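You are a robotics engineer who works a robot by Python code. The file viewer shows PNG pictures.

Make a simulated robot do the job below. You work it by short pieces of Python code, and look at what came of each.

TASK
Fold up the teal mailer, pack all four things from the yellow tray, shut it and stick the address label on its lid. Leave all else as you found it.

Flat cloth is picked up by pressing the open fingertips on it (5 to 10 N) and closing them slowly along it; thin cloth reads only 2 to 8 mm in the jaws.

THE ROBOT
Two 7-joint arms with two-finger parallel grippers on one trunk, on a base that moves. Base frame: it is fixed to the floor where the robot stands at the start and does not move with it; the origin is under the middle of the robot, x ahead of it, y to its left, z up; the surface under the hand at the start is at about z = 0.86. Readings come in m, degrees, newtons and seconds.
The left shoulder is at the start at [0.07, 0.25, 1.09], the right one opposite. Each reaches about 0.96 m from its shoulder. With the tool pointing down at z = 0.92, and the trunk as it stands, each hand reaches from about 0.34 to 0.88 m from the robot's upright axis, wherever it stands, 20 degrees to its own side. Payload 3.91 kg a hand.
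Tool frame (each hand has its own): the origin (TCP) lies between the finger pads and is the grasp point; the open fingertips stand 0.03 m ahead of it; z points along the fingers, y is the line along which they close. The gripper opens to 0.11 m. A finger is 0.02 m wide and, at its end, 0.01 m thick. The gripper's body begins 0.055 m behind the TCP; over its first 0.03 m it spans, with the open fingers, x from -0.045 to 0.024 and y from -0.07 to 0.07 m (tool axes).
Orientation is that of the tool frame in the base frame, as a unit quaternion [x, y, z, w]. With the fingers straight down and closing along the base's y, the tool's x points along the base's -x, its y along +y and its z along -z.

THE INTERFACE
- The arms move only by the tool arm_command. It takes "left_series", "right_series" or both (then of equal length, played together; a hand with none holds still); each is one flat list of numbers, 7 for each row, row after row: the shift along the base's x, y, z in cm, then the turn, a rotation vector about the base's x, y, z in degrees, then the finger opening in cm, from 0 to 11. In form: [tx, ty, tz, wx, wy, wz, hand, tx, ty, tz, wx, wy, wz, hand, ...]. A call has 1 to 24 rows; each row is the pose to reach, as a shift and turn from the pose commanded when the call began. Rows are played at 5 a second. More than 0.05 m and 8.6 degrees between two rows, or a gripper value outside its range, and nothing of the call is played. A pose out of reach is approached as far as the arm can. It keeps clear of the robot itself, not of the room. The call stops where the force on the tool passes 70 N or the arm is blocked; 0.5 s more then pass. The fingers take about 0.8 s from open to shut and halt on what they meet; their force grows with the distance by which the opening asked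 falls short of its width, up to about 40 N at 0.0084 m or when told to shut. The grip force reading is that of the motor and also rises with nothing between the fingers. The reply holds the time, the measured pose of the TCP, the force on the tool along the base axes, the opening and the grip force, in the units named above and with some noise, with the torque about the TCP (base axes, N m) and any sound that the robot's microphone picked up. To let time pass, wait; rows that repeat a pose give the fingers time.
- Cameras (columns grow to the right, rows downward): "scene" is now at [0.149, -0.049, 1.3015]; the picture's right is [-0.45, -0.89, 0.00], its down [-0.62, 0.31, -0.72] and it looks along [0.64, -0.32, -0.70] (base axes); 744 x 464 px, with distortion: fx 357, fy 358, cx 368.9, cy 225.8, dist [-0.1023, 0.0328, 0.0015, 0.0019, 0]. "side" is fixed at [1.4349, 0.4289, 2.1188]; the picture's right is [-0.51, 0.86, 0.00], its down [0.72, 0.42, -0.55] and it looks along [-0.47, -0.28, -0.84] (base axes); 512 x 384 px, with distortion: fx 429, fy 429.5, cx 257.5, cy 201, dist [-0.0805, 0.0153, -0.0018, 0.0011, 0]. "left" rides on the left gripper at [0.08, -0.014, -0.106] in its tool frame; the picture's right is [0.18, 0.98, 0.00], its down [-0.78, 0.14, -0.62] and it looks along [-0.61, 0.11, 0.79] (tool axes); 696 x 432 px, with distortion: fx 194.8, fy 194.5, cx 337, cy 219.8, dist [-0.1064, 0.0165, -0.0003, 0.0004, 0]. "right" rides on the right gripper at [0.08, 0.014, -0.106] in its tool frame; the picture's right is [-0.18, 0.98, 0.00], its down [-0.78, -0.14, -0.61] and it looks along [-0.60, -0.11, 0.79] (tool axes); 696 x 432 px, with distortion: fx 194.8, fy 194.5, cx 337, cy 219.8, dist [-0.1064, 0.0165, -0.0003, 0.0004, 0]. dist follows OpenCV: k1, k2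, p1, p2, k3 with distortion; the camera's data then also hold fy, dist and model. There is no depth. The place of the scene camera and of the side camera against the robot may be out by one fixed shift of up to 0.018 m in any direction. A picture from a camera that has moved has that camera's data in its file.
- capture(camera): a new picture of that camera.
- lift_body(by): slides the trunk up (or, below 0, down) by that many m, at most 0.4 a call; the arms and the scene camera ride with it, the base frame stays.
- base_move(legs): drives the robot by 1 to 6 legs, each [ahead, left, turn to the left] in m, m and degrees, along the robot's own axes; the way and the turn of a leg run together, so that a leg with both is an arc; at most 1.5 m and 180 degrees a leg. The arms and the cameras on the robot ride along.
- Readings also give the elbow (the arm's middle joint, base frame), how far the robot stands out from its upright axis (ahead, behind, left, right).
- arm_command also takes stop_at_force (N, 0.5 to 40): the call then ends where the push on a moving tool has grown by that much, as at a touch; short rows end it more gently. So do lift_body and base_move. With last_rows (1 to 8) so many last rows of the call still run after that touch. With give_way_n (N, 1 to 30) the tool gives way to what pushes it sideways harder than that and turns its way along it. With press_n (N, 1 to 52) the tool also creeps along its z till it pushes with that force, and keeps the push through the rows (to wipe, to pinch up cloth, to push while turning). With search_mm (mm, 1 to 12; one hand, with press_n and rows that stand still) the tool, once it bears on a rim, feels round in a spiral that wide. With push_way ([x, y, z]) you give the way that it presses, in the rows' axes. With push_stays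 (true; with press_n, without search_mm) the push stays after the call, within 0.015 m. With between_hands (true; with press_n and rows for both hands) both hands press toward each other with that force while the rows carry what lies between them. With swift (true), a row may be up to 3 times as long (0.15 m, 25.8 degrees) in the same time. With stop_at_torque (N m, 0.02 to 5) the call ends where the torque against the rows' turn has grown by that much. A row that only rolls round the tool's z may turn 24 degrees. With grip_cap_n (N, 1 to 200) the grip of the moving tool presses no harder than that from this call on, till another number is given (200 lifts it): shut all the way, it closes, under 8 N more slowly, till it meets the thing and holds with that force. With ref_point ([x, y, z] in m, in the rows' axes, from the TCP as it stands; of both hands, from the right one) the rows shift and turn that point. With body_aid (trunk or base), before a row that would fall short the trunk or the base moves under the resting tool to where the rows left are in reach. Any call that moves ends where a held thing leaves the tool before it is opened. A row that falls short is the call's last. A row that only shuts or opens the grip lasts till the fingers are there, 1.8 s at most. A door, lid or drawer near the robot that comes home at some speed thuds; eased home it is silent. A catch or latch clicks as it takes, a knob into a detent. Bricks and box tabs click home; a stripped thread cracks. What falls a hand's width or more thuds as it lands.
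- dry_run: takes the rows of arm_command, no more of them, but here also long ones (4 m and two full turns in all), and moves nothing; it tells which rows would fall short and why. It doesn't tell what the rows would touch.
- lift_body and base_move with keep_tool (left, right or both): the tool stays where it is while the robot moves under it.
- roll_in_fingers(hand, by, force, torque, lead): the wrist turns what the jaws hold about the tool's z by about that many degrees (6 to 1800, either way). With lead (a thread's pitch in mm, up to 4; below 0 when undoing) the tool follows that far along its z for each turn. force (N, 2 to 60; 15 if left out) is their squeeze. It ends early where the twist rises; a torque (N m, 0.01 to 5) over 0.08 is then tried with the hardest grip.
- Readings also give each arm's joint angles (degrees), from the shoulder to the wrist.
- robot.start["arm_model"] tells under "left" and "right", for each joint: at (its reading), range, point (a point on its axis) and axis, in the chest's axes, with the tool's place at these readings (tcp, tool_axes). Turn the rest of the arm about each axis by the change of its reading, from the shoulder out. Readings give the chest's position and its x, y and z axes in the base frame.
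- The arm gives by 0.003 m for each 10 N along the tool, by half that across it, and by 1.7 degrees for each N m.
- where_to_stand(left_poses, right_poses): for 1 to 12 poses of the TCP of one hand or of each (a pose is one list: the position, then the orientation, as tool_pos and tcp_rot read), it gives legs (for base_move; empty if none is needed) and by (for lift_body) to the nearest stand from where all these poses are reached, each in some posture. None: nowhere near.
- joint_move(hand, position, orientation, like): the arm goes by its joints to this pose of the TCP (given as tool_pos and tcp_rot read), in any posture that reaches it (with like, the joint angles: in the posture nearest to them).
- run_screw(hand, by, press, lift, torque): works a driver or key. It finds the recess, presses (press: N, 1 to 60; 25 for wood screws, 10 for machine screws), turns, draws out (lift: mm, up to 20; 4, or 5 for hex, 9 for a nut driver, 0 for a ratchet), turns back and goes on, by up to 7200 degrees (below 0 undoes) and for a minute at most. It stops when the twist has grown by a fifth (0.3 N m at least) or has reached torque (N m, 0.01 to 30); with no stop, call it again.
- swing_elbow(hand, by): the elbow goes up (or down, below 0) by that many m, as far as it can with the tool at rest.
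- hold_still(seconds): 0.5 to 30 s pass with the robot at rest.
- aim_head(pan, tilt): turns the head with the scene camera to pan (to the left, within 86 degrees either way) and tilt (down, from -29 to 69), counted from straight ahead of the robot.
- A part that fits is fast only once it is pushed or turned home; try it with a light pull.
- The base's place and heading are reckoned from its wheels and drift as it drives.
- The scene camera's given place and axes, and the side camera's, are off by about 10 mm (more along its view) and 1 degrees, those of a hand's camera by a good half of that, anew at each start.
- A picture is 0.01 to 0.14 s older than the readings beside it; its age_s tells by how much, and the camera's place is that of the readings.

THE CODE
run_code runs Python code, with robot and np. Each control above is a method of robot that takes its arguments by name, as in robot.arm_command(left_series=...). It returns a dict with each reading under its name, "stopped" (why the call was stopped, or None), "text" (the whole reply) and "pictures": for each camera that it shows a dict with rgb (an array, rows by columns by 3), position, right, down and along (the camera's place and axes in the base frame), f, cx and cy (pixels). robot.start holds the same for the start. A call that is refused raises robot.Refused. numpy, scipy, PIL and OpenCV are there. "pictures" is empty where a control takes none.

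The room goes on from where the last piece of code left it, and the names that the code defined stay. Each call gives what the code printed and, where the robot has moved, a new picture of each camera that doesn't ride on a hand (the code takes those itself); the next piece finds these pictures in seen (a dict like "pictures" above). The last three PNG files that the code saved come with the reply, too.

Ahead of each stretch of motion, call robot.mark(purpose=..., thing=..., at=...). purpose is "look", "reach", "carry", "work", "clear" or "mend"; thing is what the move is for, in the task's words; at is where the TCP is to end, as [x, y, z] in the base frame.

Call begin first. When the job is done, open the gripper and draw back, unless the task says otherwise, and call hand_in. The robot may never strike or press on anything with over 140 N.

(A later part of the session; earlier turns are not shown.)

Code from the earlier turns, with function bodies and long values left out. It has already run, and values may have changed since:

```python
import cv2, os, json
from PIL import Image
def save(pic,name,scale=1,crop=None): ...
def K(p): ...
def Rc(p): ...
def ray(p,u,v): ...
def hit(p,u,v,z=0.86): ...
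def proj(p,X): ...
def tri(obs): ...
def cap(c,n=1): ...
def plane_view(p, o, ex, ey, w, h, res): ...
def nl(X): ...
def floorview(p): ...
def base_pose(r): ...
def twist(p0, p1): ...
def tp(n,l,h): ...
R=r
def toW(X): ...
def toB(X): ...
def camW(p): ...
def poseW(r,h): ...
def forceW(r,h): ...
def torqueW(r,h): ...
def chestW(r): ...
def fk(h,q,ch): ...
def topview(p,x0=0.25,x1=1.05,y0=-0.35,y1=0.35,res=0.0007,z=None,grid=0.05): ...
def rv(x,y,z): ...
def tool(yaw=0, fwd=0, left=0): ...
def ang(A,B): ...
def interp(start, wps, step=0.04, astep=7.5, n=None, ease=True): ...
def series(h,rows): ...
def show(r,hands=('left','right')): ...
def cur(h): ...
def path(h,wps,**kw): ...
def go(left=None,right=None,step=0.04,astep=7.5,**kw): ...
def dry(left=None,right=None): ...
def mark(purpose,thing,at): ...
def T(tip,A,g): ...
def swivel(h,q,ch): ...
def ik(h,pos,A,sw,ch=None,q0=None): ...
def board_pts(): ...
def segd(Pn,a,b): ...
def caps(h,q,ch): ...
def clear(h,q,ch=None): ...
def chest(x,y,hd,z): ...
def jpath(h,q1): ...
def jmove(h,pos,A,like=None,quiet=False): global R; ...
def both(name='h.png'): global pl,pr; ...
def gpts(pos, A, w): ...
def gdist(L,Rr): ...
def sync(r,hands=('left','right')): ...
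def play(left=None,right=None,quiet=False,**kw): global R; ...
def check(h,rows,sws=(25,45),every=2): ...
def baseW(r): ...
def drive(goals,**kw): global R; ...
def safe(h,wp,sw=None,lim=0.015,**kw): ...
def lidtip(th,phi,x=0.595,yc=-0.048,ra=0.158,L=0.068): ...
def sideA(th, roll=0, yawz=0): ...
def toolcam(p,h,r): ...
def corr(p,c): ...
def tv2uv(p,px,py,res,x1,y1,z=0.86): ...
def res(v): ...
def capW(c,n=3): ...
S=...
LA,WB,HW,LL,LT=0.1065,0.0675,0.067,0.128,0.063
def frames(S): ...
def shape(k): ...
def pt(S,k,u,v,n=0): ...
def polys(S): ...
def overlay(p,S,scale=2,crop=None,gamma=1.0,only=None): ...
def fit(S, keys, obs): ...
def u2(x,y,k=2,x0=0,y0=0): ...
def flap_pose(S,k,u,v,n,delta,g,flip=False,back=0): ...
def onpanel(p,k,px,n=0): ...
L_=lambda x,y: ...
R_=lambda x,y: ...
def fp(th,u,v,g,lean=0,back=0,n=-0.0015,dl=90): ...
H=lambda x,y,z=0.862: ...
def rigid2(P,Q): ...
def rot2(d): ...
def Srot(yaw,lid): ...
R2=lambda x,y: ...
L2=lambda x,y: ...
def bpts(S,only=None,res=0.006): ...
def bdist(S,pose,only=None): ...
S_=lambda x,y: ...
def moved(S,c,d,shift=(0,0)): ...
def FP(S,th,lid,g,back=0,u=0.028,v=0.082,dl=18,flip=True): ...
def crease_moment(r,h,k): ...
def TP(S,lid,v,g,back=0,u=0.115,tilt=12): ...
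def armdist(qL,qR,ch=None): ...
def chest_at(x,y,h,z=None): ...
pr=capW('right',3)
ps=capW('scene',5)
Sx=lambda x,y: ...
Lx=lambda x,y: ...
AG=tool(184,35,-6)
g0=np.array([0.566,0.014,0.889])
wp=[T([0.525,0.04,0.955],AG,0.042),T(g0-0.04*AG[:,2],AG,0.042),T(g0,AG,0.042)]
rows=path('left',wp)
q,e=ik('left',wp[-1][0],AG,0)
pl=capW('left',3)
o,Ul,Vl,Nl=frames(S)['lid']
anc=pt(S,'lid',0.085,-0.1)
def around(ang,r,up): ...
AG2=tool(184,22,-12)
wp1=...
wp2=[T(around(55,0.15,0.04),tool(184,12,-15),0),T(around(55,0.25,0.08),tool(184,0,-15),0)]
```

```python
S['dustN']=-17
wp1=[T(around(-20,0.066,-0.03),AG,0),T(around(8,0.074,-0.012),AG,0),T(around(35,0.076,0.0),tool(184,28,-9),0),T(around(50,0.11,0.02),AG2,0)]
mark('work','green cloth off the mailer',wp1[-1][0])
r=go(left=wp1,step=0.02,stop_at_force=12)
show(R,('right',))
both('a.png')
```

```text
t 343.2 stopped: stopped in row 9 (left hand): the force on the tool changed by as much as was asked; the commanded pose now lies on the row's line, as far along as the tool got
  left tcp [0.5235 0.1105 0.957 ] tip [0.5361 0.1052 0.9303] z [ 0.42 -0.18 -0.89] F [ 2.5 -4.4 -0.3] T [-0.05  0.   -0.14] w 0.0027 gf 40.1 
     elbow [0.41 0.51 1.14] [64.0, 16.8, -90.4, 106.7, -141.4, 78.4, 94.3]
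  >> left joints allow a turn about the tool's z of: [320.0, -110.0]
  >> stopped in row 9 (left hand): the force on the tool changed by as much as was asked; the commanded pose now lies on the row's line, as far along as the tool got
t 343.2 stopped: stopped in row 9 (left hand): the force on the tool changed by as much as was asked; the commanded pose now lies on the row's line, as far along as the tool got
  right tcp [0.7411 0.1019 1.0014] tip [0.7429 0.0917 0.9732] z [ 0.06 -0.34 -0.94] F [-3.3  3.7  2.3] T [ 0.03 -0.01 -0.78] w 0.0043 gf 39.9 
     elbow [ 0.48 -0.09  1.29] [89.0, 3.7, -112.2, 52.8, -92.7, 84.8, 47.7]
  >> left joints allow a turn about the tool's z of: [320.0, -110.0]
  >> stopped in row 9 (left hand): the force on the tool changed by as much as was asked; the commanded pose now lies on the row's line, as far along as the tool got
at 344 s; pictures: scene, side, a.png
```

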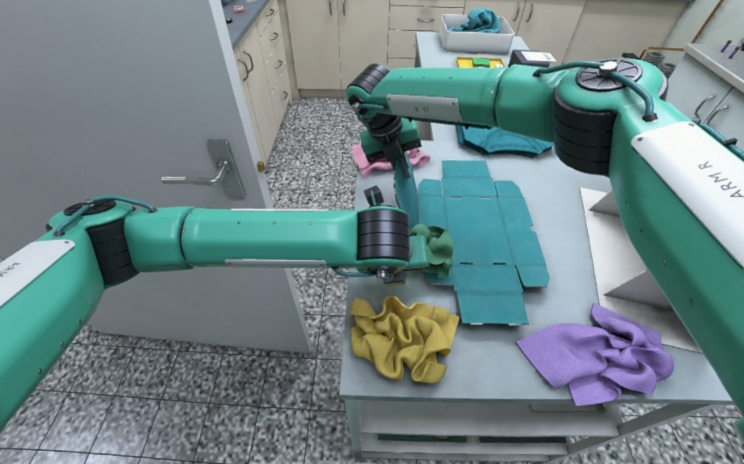

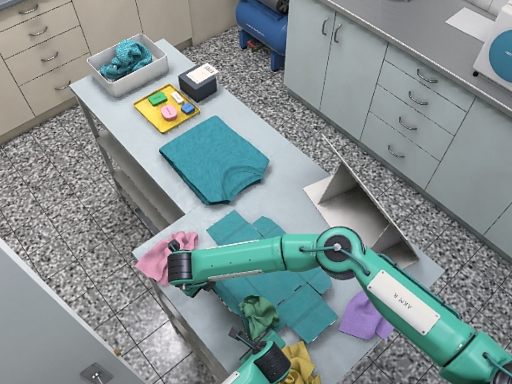

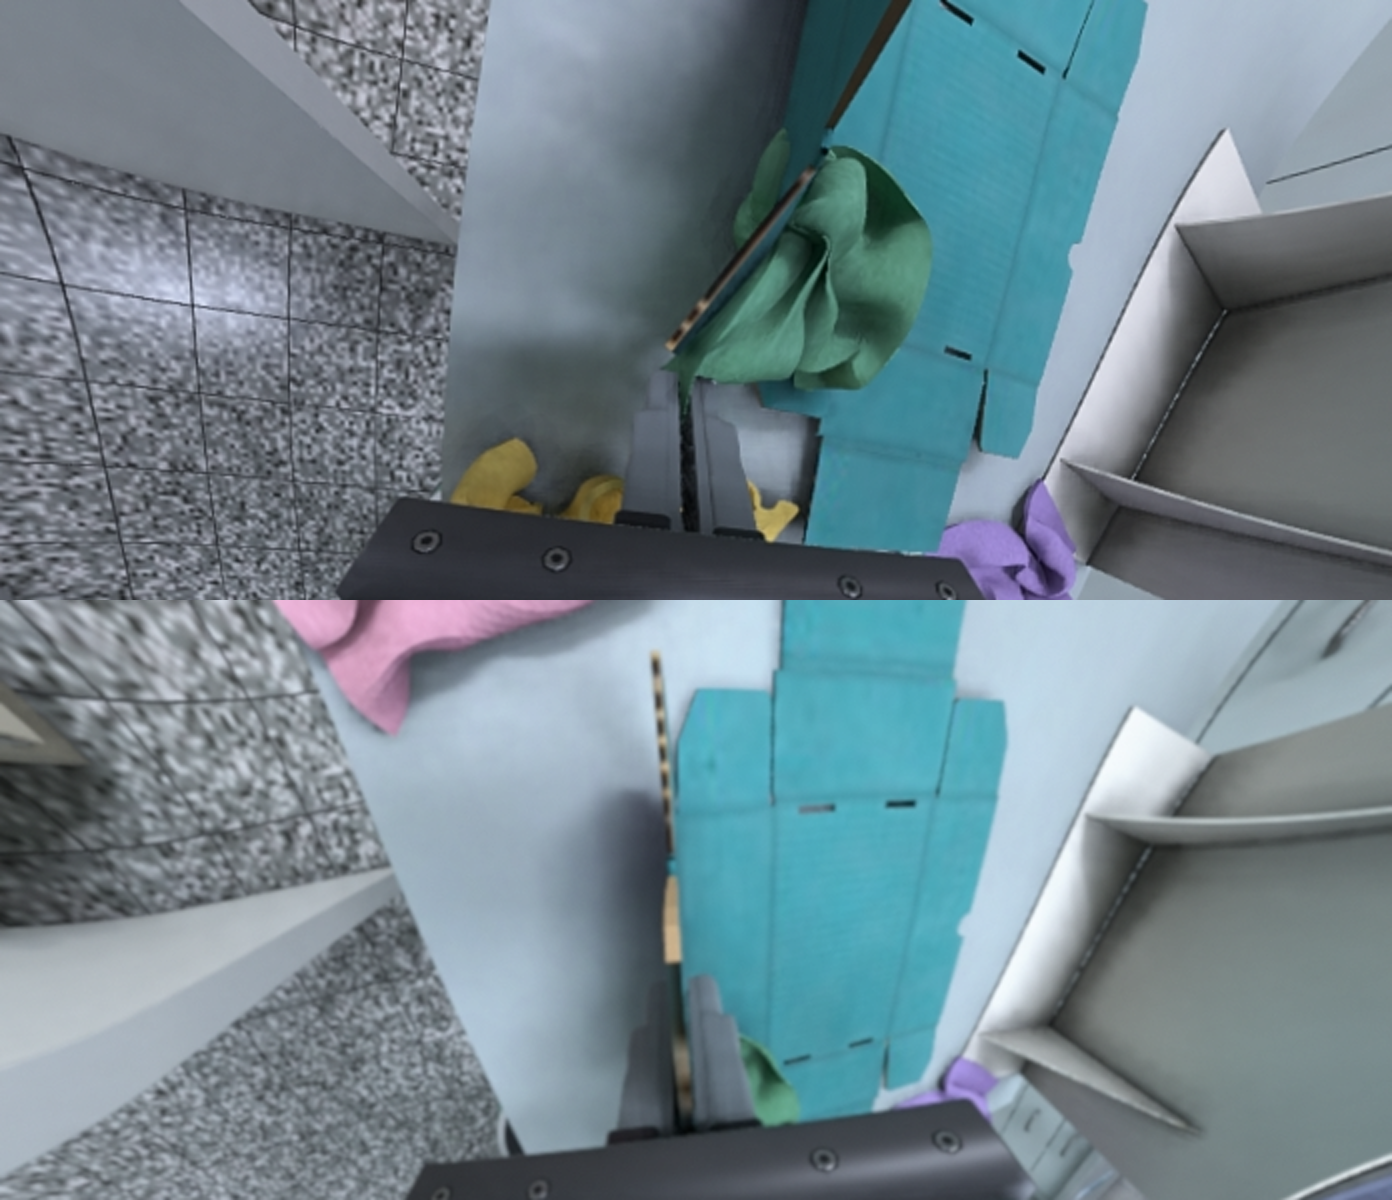

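```python
mark('work','green cloth off the mailer',[0.54,0.05,1.0])
wp=[T([0.532,0.075,0.945],tool(184,32,-8),0),T([0.548,0.045,0.975],tool(184,40,-8),0)]
safe('left',wp); q,e=ik('left',wp[-1][0],wp[-1][1],-10); print(q.round(0),armdist(q,R['right_joint angles']))
r=go(left=wp,step=0.02); show(R,('right',))
both('a.png'); ps=capW('scene',3)
Image.fromarray(np.vstack([overlay(pl,S,2,(0,0,696,300)),overlay(pr,S,2,(0,0,696,300))])).save('b.png')
```

```text
safe left clear 0.239 ik trouble False q [  66.    6.  -93.  104. -155.   87.  101.]
[  70.    6.  -97.  104. -152.   85.  105.] 0.051
t 346.0 stopped: None
  left tcp [0.5286 0.0492 0.9936] tip [0.5478 0.0457 0.9709] z [ 0.64 -0.12 -0.76] F [ 5.8  0.8 -5.6] T [-0.01  0.16  0.01] w 0.0027 gf 39.9 
     elbow [0.43 0.44 1.15] [66.1, 6.5, -93.3, 104.3, -155.4, 87.5, 101.6]
  >> left joints allow a turn about the tool's z of: [200.0, -80.0]
t 346.0 stopped: None
  right tcp [0.7411 0.1003 1.0023] tip [0.7424 0.0898 0.9743] z [ 0.05 -0.35 -0.93] F [-5.7 -1.1  7.9] T [-0.45  0.8  -0.09] w 0.0025 gf 40.2 
     elbow [ 0.48 -0.08  1.3 ] [89.0, 3.3, -112.3, 51.9, -92.2, 86.0, 45.5]
  >> left joints allow a turn about the tool's z of: [200.0, -80.0]
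at 346 s; pictures: scene, side, a.png, b.png
```

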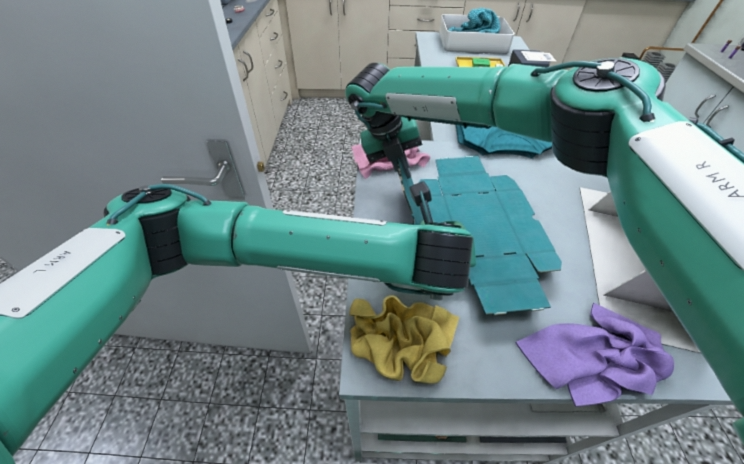

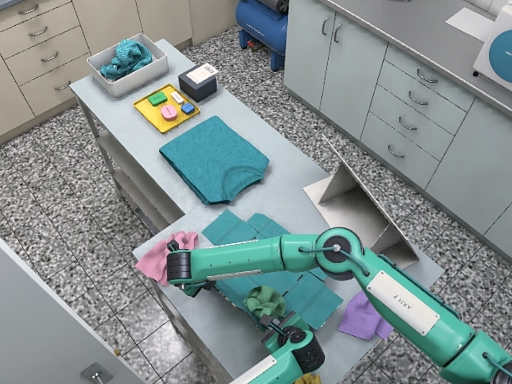

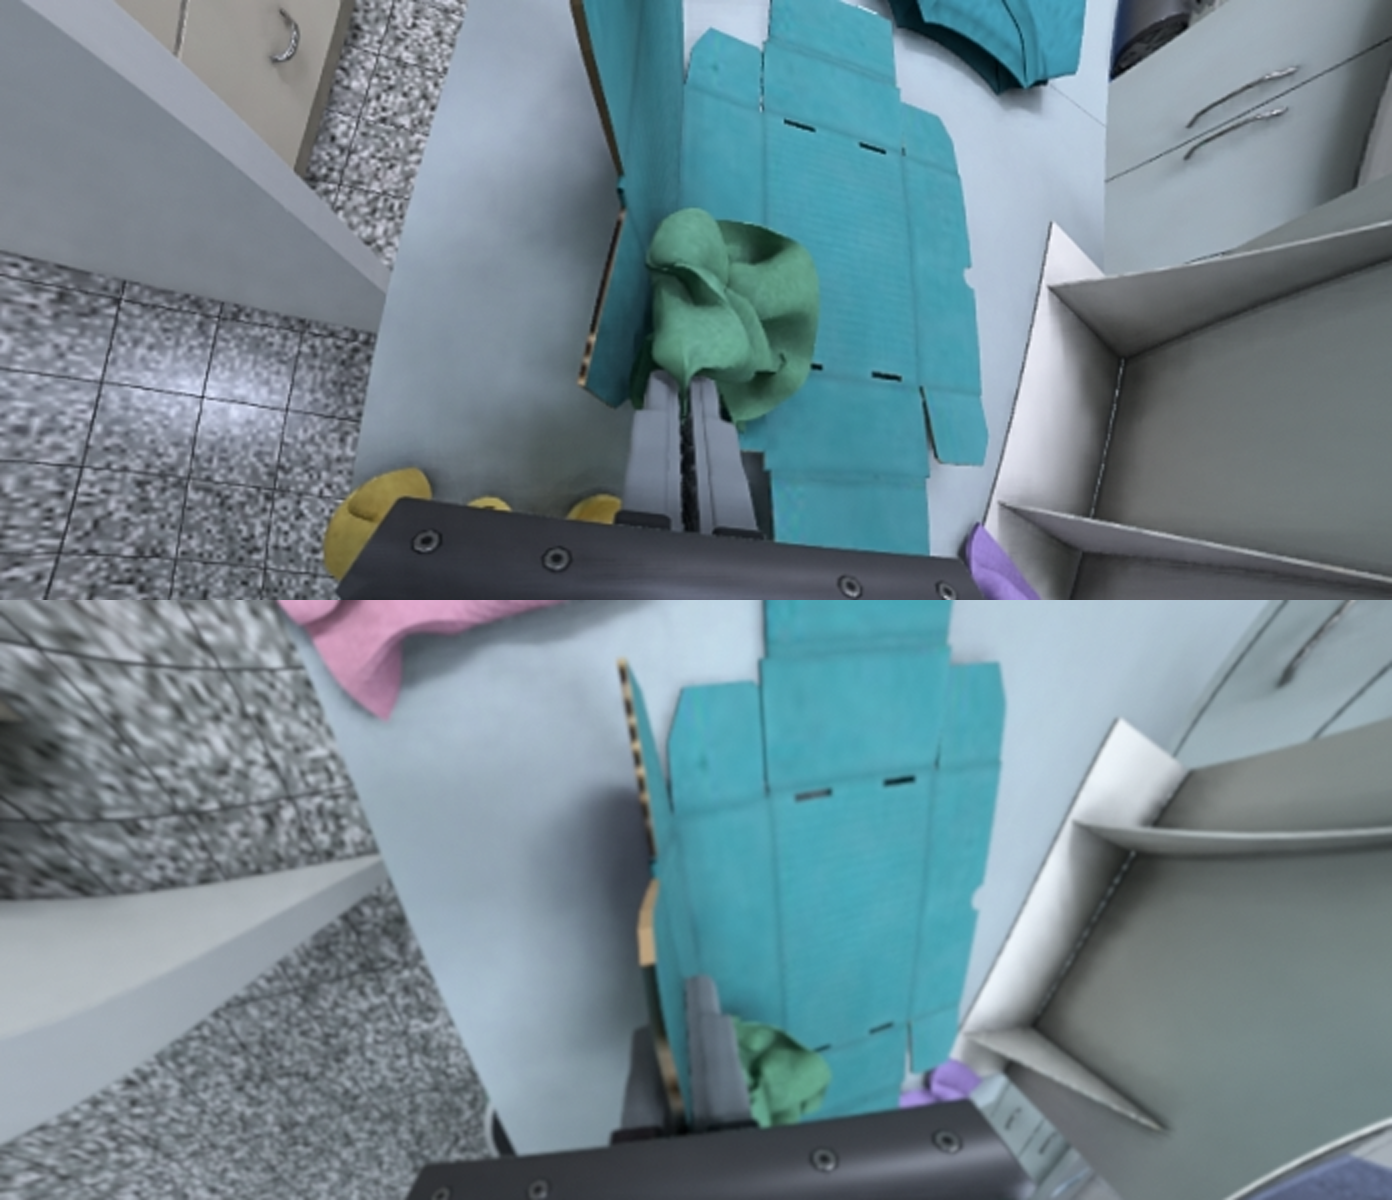

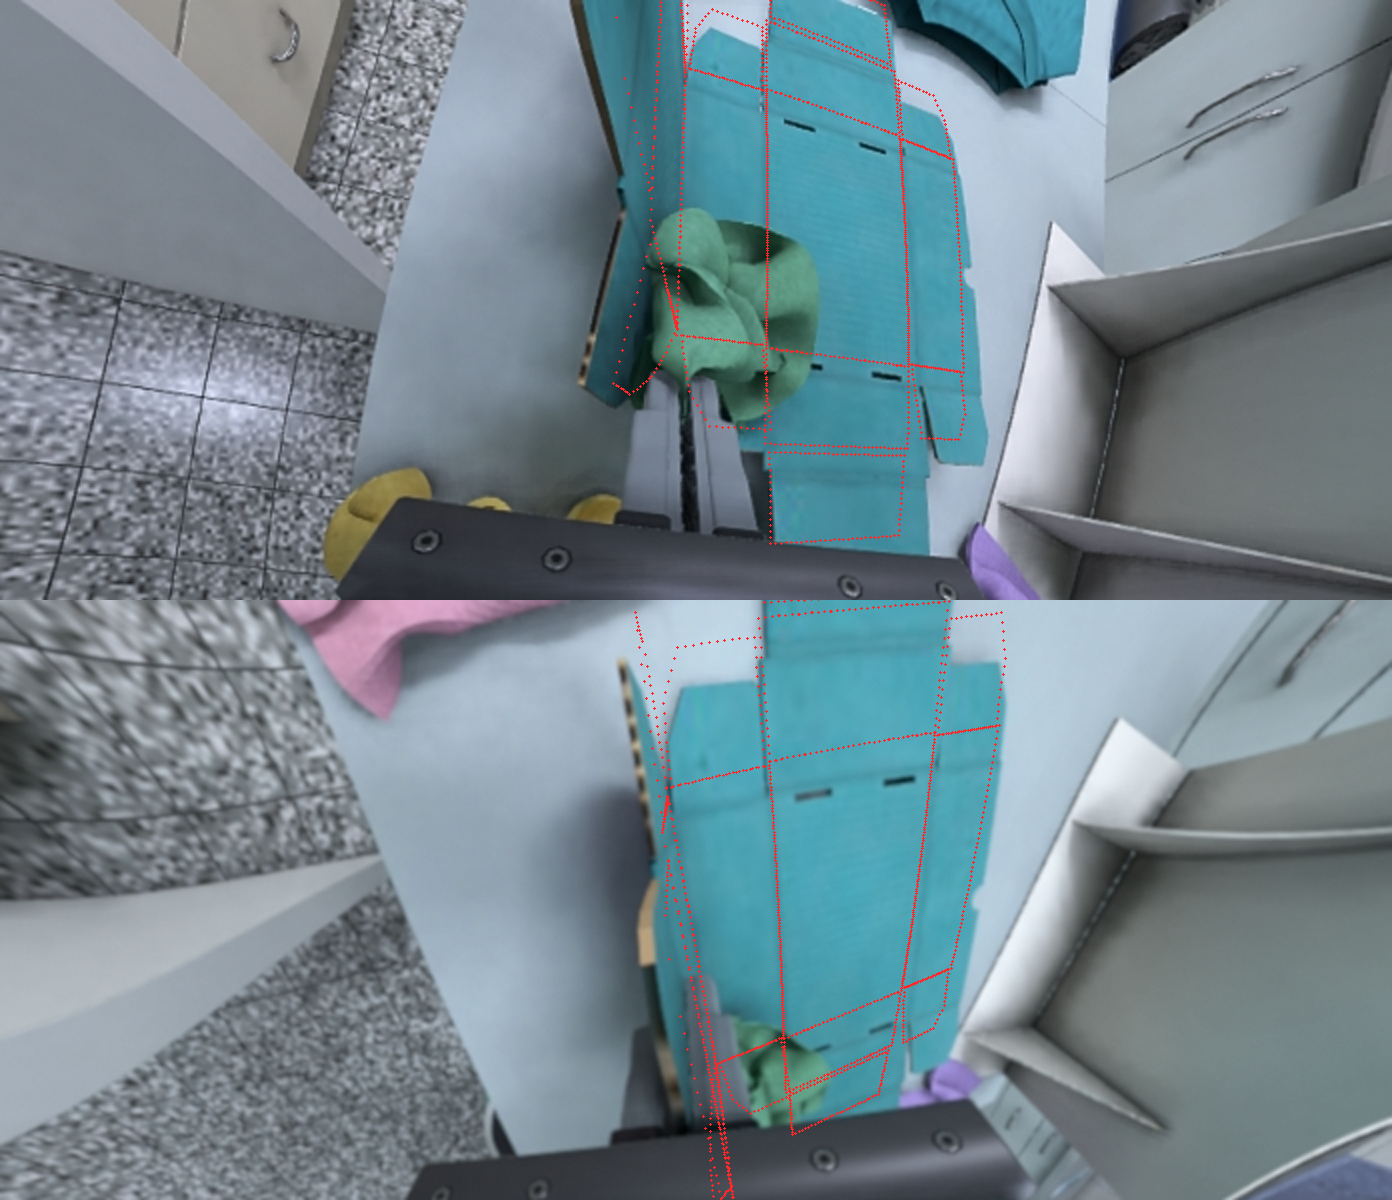

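```python
def AZ(z,x):
    z=np.array(z,float); z/=np.linalg.norm(z); x=np.array(x,float); x-=z*(x@z); x/=np.linalg.norm(x); return np.array([x,np.cross(z,x),z]).T
AO=AZ([0.2,-0.74,-0.64],[1,0.1,0.1])
p,A_,g=cur('left'); tip=p+0.03*A_[:,2]
wp=[T(tip+[-0.03,0.0,0.02],A_,0.035),T([0.51,0.10,0.985],tool(184,25,-22),0.035),T([0.585,0.165,0.93],AO,0.035)]
rows=path('left',wp); print([bdist(S,w,['lid','tuck','dustN'])[0] for w in rows],min(gdist(w,cur('right')) for w in rows),min(gpts(*w)[:,2].min() for w in rows)); safe('left',wp)
mark('look','green cloth caught in the lid',wp[-1][0])
play(left=[T(tip+[0.004,0,-0.004],A_,0.035)],quiet=True)
r=go(left=wp)
pl=capW('left',6); Image.fromarray(overlay(pl,None,4,(200,0,520,240),gamma=0.7)).save('a.png')
```

```text
[0.033, 0.049, 0.051, 0.054, 0.048, 0.041, 0.047, 0.064, 0.074] 0.058 0.9031821980399778
safe left clear 0.148 ik trouble False q [ 55.  35. -78.  97. -98.  37.  51.]
t 350.0 stopped: None
  left tcp [0.5793 0.1855 0.9488] tip [0.5855 0.1632 0.9297] z [ 0.2  -0.74 -0.64] F [ 0.  -1.4 -0.1] T [ 0.01 -0.02  0.  ] w 0.0345 gf 0.1 
     elbow [0.34 0.63 1.13] [56.6, 35.9, -80.7, 98.1, -98.2, 35.3, 53.5]
  >> left joints allow a turn about the tool's z of: [220.0, -120.0]
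at 350 s; pictures: scene, side, a.png
```

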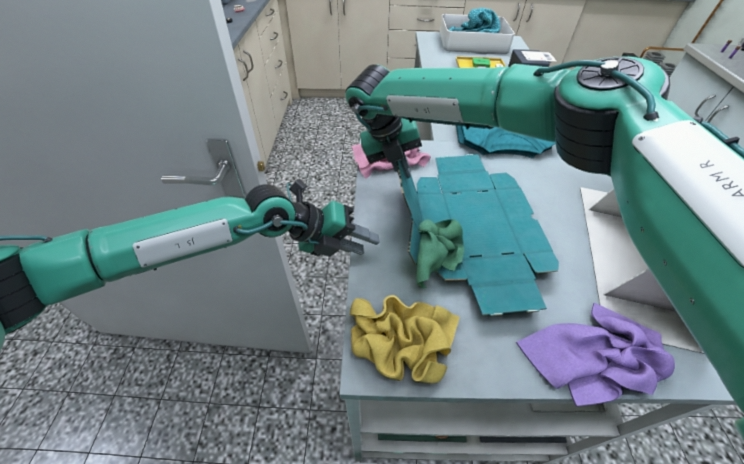

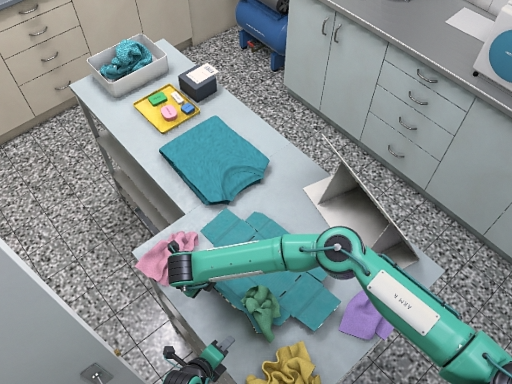

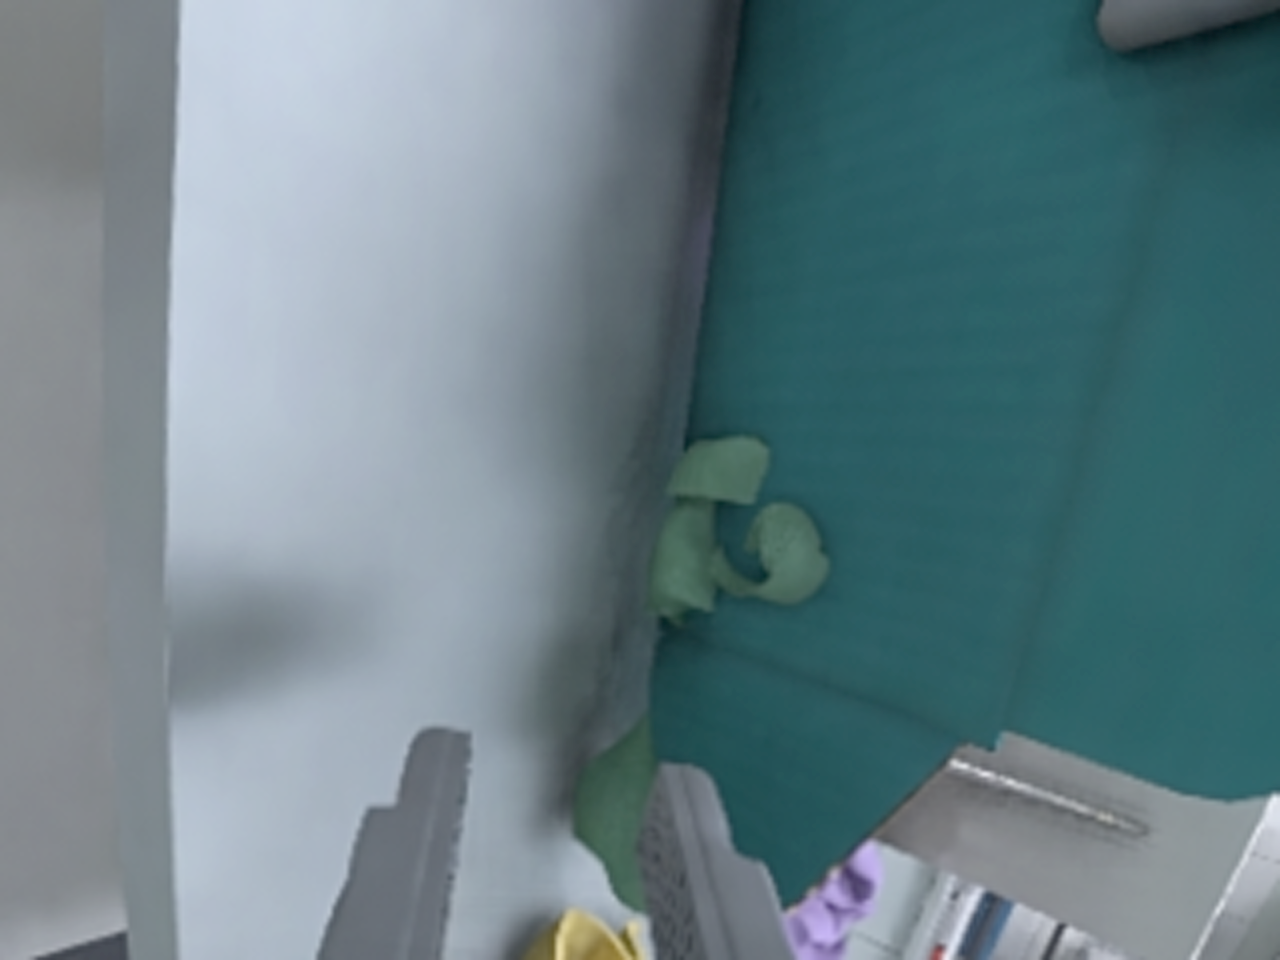

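```python
pr=capW('right',4); ps=capW('scene',4)
save(pr,'b.png',2,(0,0,696,300)); save(ps,'c.png',5,(380,130,600,330))
```

```text
at 350 s; pictures: b.png, c.png
```

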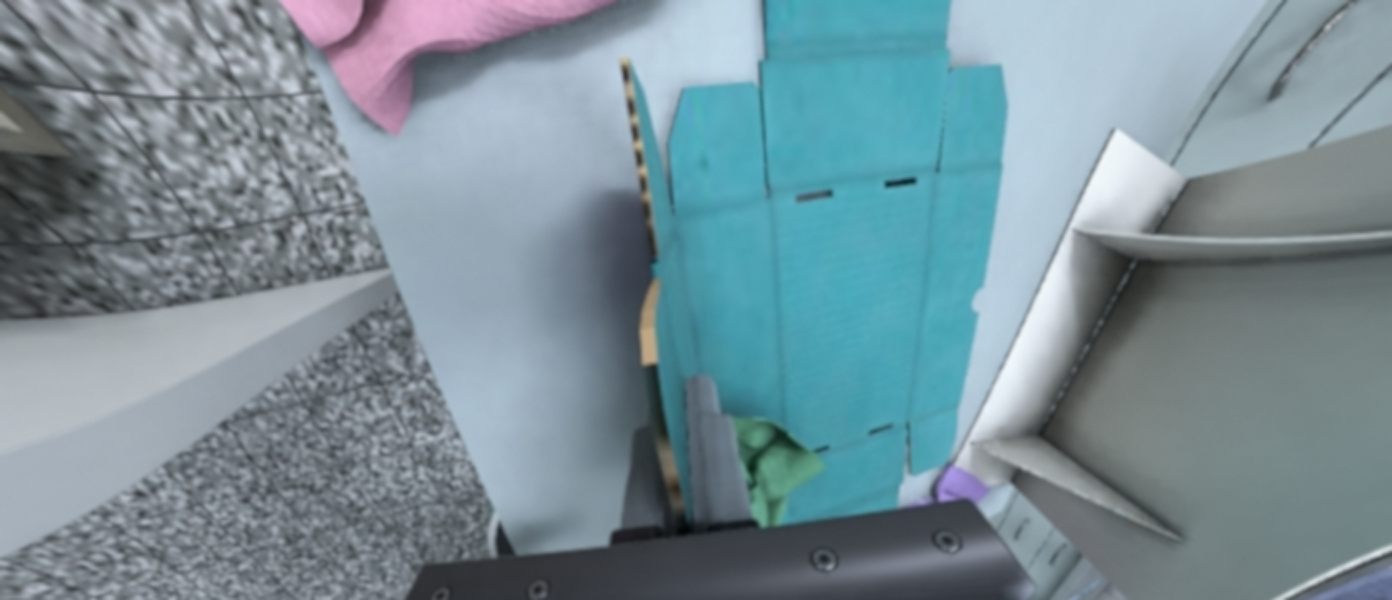

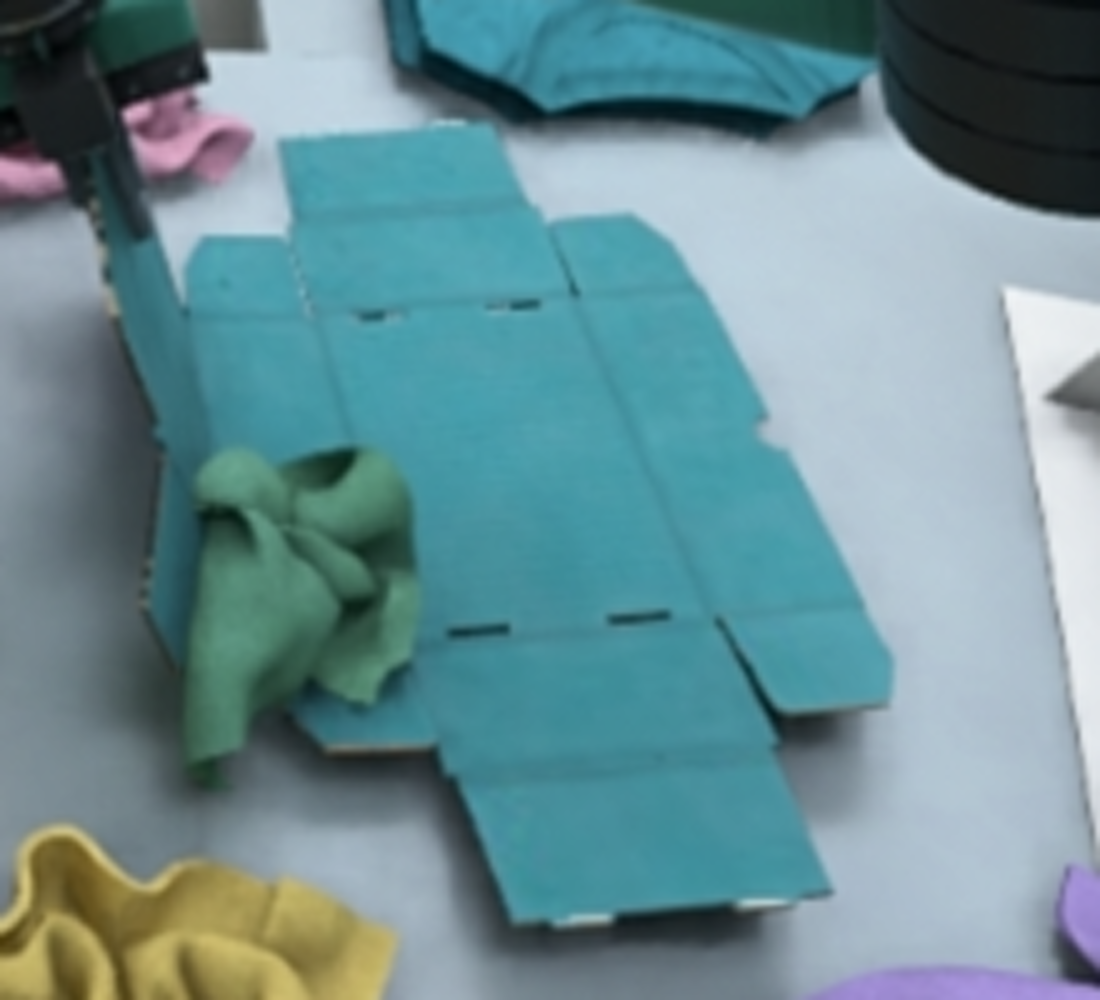

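```python
Sc=lambda x,y:u2(x,y,5,380,130); Lc=lambda x,y:u2(x,y,4,200,0); Rc_=lambda x,y:u2(x,y,2,0,0)
obs=[(ps,'base',-LA,-WB,*Sc(718,618)),(ps,'base',LA,-WB,*Sc(576,296)),(ps,'base',LA,WB,*Sc(314,318)),(ps,'front',0.067,-0.1045,*Sc(864,604)),(ps,'lid',0.128,-0.1,*Sc(158,437)),(ps,'innN',0.066,-0.06,*Sc(832,892)),
 (pr,'base',-LA,-WB,*Rc_(908,422)),(pr,'base',LA,WB,*Rc_(769,197)),(pr,'base',LA,-WB,*Rc_(938,172)),(pr,'lid',0,0.1,*Rc_(673,212)),(pr,'lid',0.128,0.1,*Rc_(658,270)),
 (pl,'lid',0.128,-0.1,*Lc(995,752)),(pl,'lid',0,-0.1,*Lc(660,628)),(pl,'dustN',0.057,0.103,*Lc(790,910)),(ps,'dustN',0.057,0.103,*Sc(143,603))]
S.update(sideN=0)
fit(S,['x','y','z','yaw','pitch','roll','lid','dustN','sideN'],obs)
o,Ul,Vl,Nl=frames(S)['lid']
im=plane_view(pl,o+0.20*Ul+0.06*Vl-0.003*Nl,-Vl,-Ul,0.24,0.22,0.00025).copy()
im=(255*(im/255.)**0.7).astype(np.uint8)
for u in np.arange(0,0.2,0.02):
    for v in np.arange(-0.16,0.061,0.02): cv2.circle(im,(int((0.06-v)/0.00025),int((0.2-u)/0.00025)),2,(255,0,0),-1)
    cv2.putText(im,'%.2f'%u,(2,int((0.2-u)/0.00025)),0,0.5,(255,255,0),1)
for v in np.arange(-0.16,0.061,0.02): cv2.putText(im,'%.2f'%v,(int((0.06-v)/0.00025)-15,14),0,0.5,(255,255,0),1)
Image.fromarray(im).save('a.png')
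```

```text
{'x': 0.714, 'y': -0.092, 'z': 0.8734, 'yaw': 5.3758, 'pitch': 2.0111, 'roll': -1.3394, 'lid': 69.1975, 'dustN': -25.3314, 'sideN': 6.1682} res [0.9 0.3 1.  1.3 0.5 3.4 1.2 0.5 1.4 2.1 0.4 0.2 0.5 0.5 2.7 1.6 0.3 2.2
 0.4 7.3 0.1 4.8 1.1 2.  0.4 1.1 0.4 2.1 0.5 1.7]
at 350 s; pictures: a.png
```

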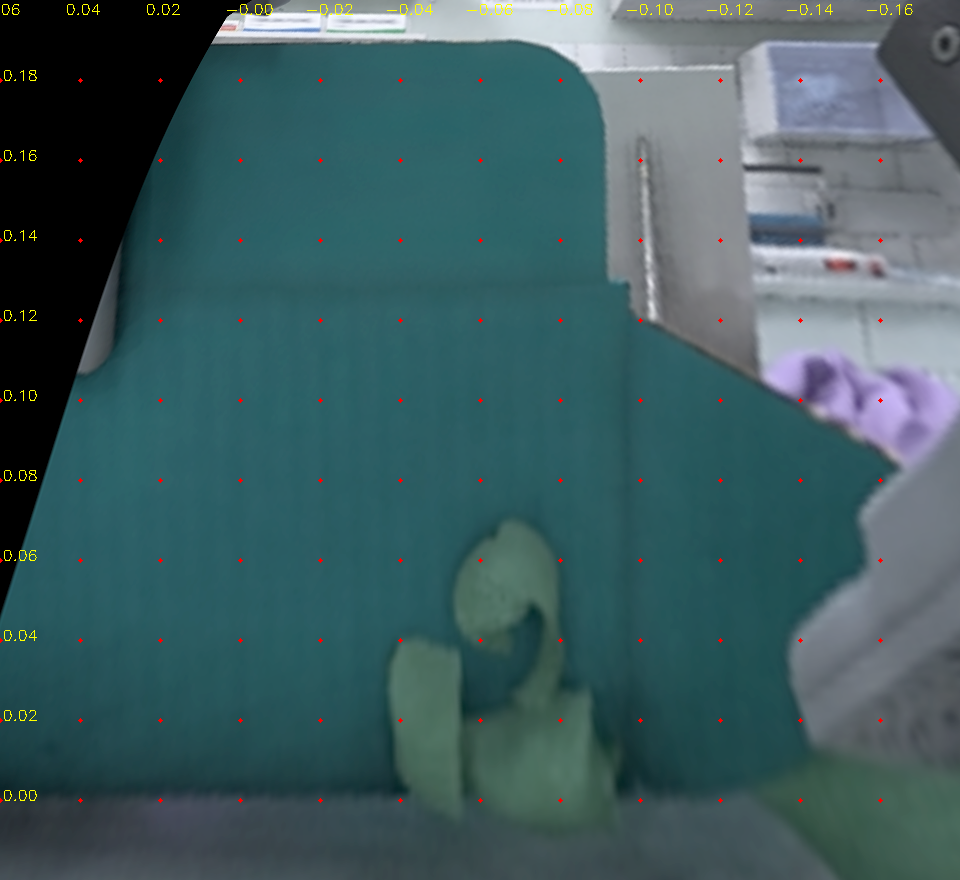

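```python
AK=tool(184,42,-8)
wp=[T([0.52,0.14,0.975],tool(184,22,-25),0.04),T([0.505,0.08,0.99],tool(184,35,-12),0.04),T([0.555,0.036,0.985],AK,0.04)]
rows=path('left',wp); print([bdist(S,w,['lid','tuck','dustN'])[0] for w in rows],min(gdist(w,cur('right')) for w in rows)); safe('left',wp)
q,e=ik('left',wp[-1][0],wp[-1][1],-12); print(q.round(0),armdist(q,R['right_joint angles']))
assert min(bdist(S,w,['lid','tuck','dustN'])[0] for w in rows)>0.005
mark('reach','green cloth',[0.58,0.035,0.96])
r=go(left=wp)
pl=capW('left',5); pr=capW('right',4); pd=capW('side',4)
Image.fromarray(np.hstack([overlay(pl,None,5,(270,40,450,220),gamma=0.8),overlay(pd,None,10,(225,265,300,355),gamma=0.8)])).save('a.png')
```

```text
[0.05, 0.038, 0.036, 0.043, 0.042, 0.048, 0.04, 0.021, 0.02] 0.062
safe left clear 0.162 ik trouble False q [  68.    5.  -94.  103. -155.   87.  102.]
[  69.    5.  -95.  103. -155.   86.  103.] 0.04
t 352.9 stopped: None
  left tcp [0.5354 0.0385 1.0077] tip [0.5554 0.0345 0.9857] z [ 0.67 -0.13 -0.73] F [-0.1  0.2  0. ] T [-0.03  0.01  0.01] w 0.0397 gf 0.2 
     elbow [0.43 0.43 1.16] [68.2, 5.1, -94.0, 103.5, -155.4, 86.9, 102.8]
  >> left joints allow a turn about the tool's z of: [200.0, -80.0]
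at 354 s; pictures: scene, side, a.png
```

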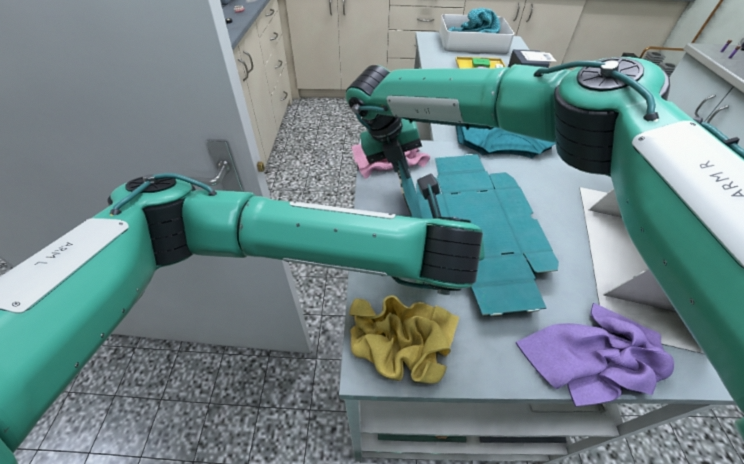

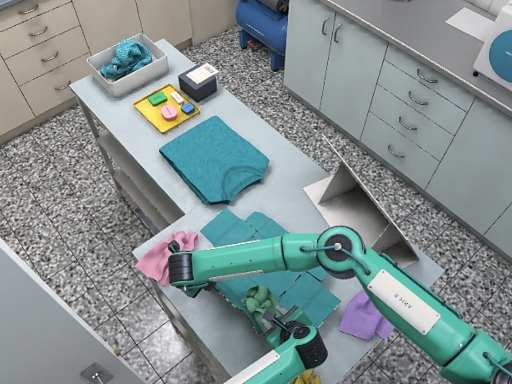

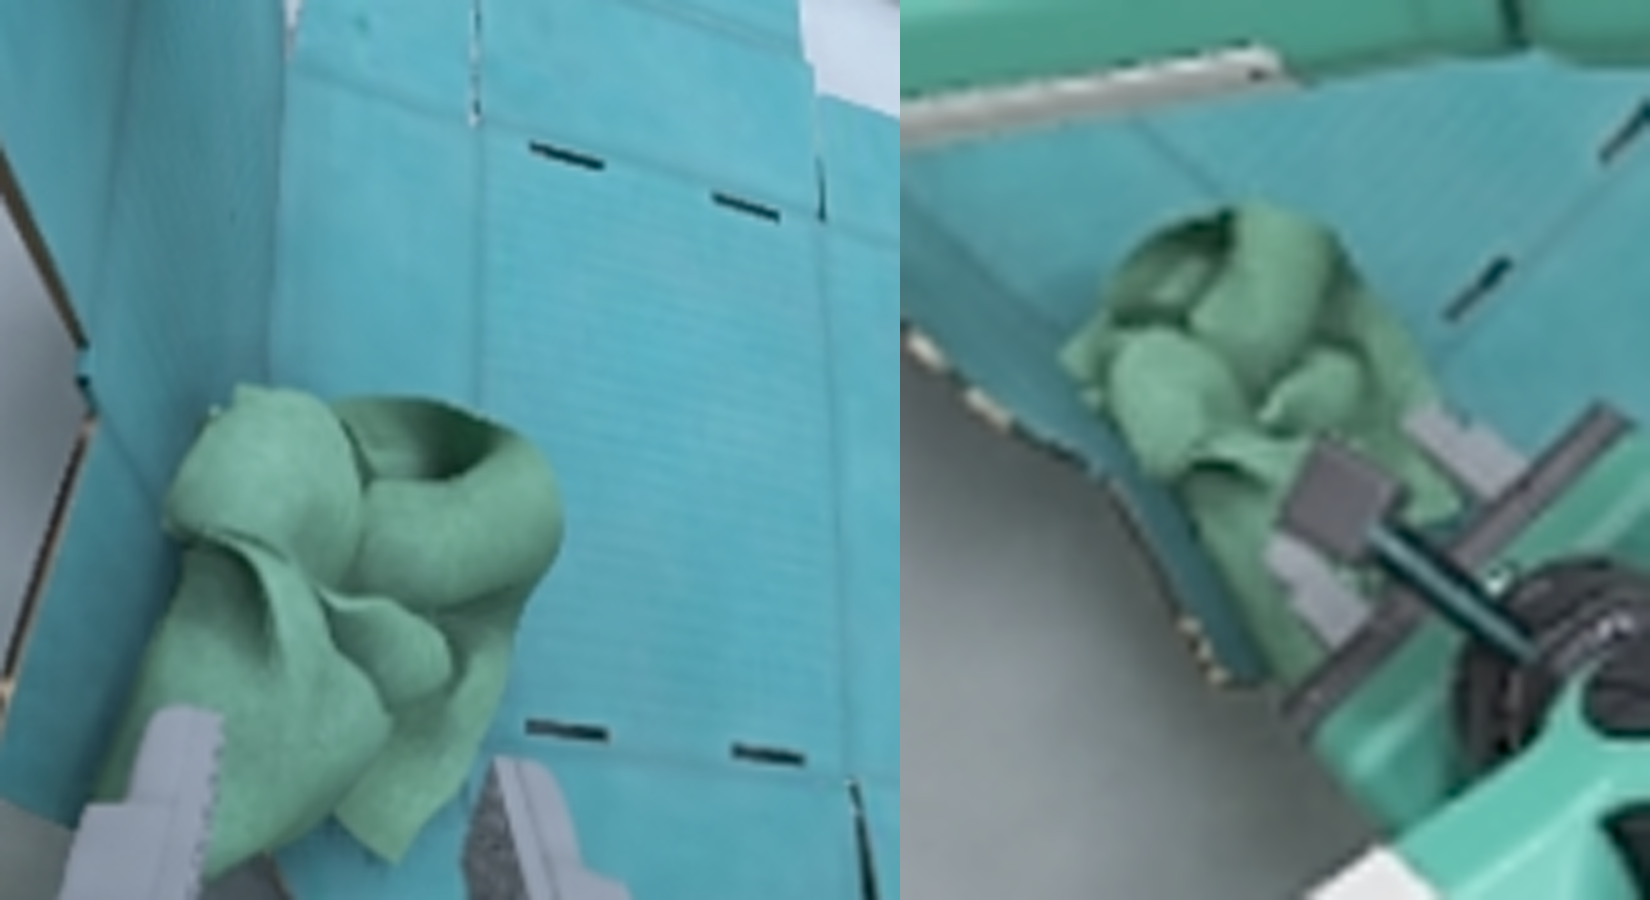

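```python
Sx=lambda x,y:(ps,*u2(x,y,5,380,130)); Lx=lambda x,y:(pl,*u2(x,y,5,270,40))
for nm,a,b in (('ridge0',(203,508),(180,538)),('ridge1',(245,520),(262,575)),('ridge2',(262,558),(275,665)),('notch',(292,522),(320,592)),('edge',(340,603),(390,718)),('knob',(238,475),(265,460))):
    X,e=tri([Sx(*a),Lx(*b)]); print(nm,X.round(3),np.round(e,4),'lid uvn',(np.array([Ul,Vl,Nl])@(X-o)).round(3))
```

```text
ridge0 [0.595 0.063 0.965] [0.0006 0.0006] lid uvn [ 0.097 -0.107  0.005]
ridge1 [0.594 0.047 0.961] [0. 0.] lid uvn [ 0.086 -0.11   0.018]
ridge2 [0.58  0.041 0.955] [0.0002 0.0002] lid uvn [ 0.079 -0.124  0.021]
notch [0.594 0.032 0.959] [0.0035 0.0035] lid uvn [ 0.079 -0.111  0.032]
edge [0.585 0.006 0.921] [0.0012 0.0012] lid uvn [ 0.034 -0.121  0.041]
knob [0.613 0.05  0.965] [0.0007 0.0007] lid uvn [ 0.091 -0.09   0.019]
at 354 s; pictures: none, as the robot has not moved
```

```python
AK2=AZ(0.62*Vl-0.78*Ul-0.05*Nl,Vl+Ul)
g0=np.array([0.600,0.030,0.932])
wp=[T(g0-0.03*AK2[:,2],AK2,0.036),T(g0,AK2,0.036)]
rows=path('left',wp,step=0.02); print(AK2[:,2],[bdist(S,w,['lid','tuck','dustN'])[0] for w in rows],min(gdist(w,cur('right')) for w in rows)); safe('left',wp)
q,e=ik('left',wp[-1][0],wp[-1][1],-12); print(q.round(0),armdist(q,R['right_joint angles']))
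go(left=wp,step=0.02,quiet=True)
r=play(left=[T(g0,AK2,0)]*2)
both('a.png')
```

```text
[ 0.6156 -0.1917 -0.7644] [0.014, 0.006, 0.003, 0.001, 0.002] 0.086
safe left clear 0.233 ik trouble False q [  65.    6.  -94.   93. -154.   73.  109.]
[  66.    6.  -95.   93. -154.   73.  110.] 0.064
t 357.8 stopped: None
  left tcp [0.5812 0.0344 0.9536] tip [0.5998 0.0289 0.9307] z [ 0.62 -0.18 -0.76] F [-0.4  3.  -0.7] T [-0.03  0.01  0.08] w 0.003 gf 40.0 
     elbow [0.41 0.44 1.12] [62.0, 5.9, -90.4, 93.2, -156.8, 75.3, 106.9]
  >> left joints allow a turn about the tool's z of: [330.0, -70.0]
at 358 s; pictures: scene, side, a.png
```

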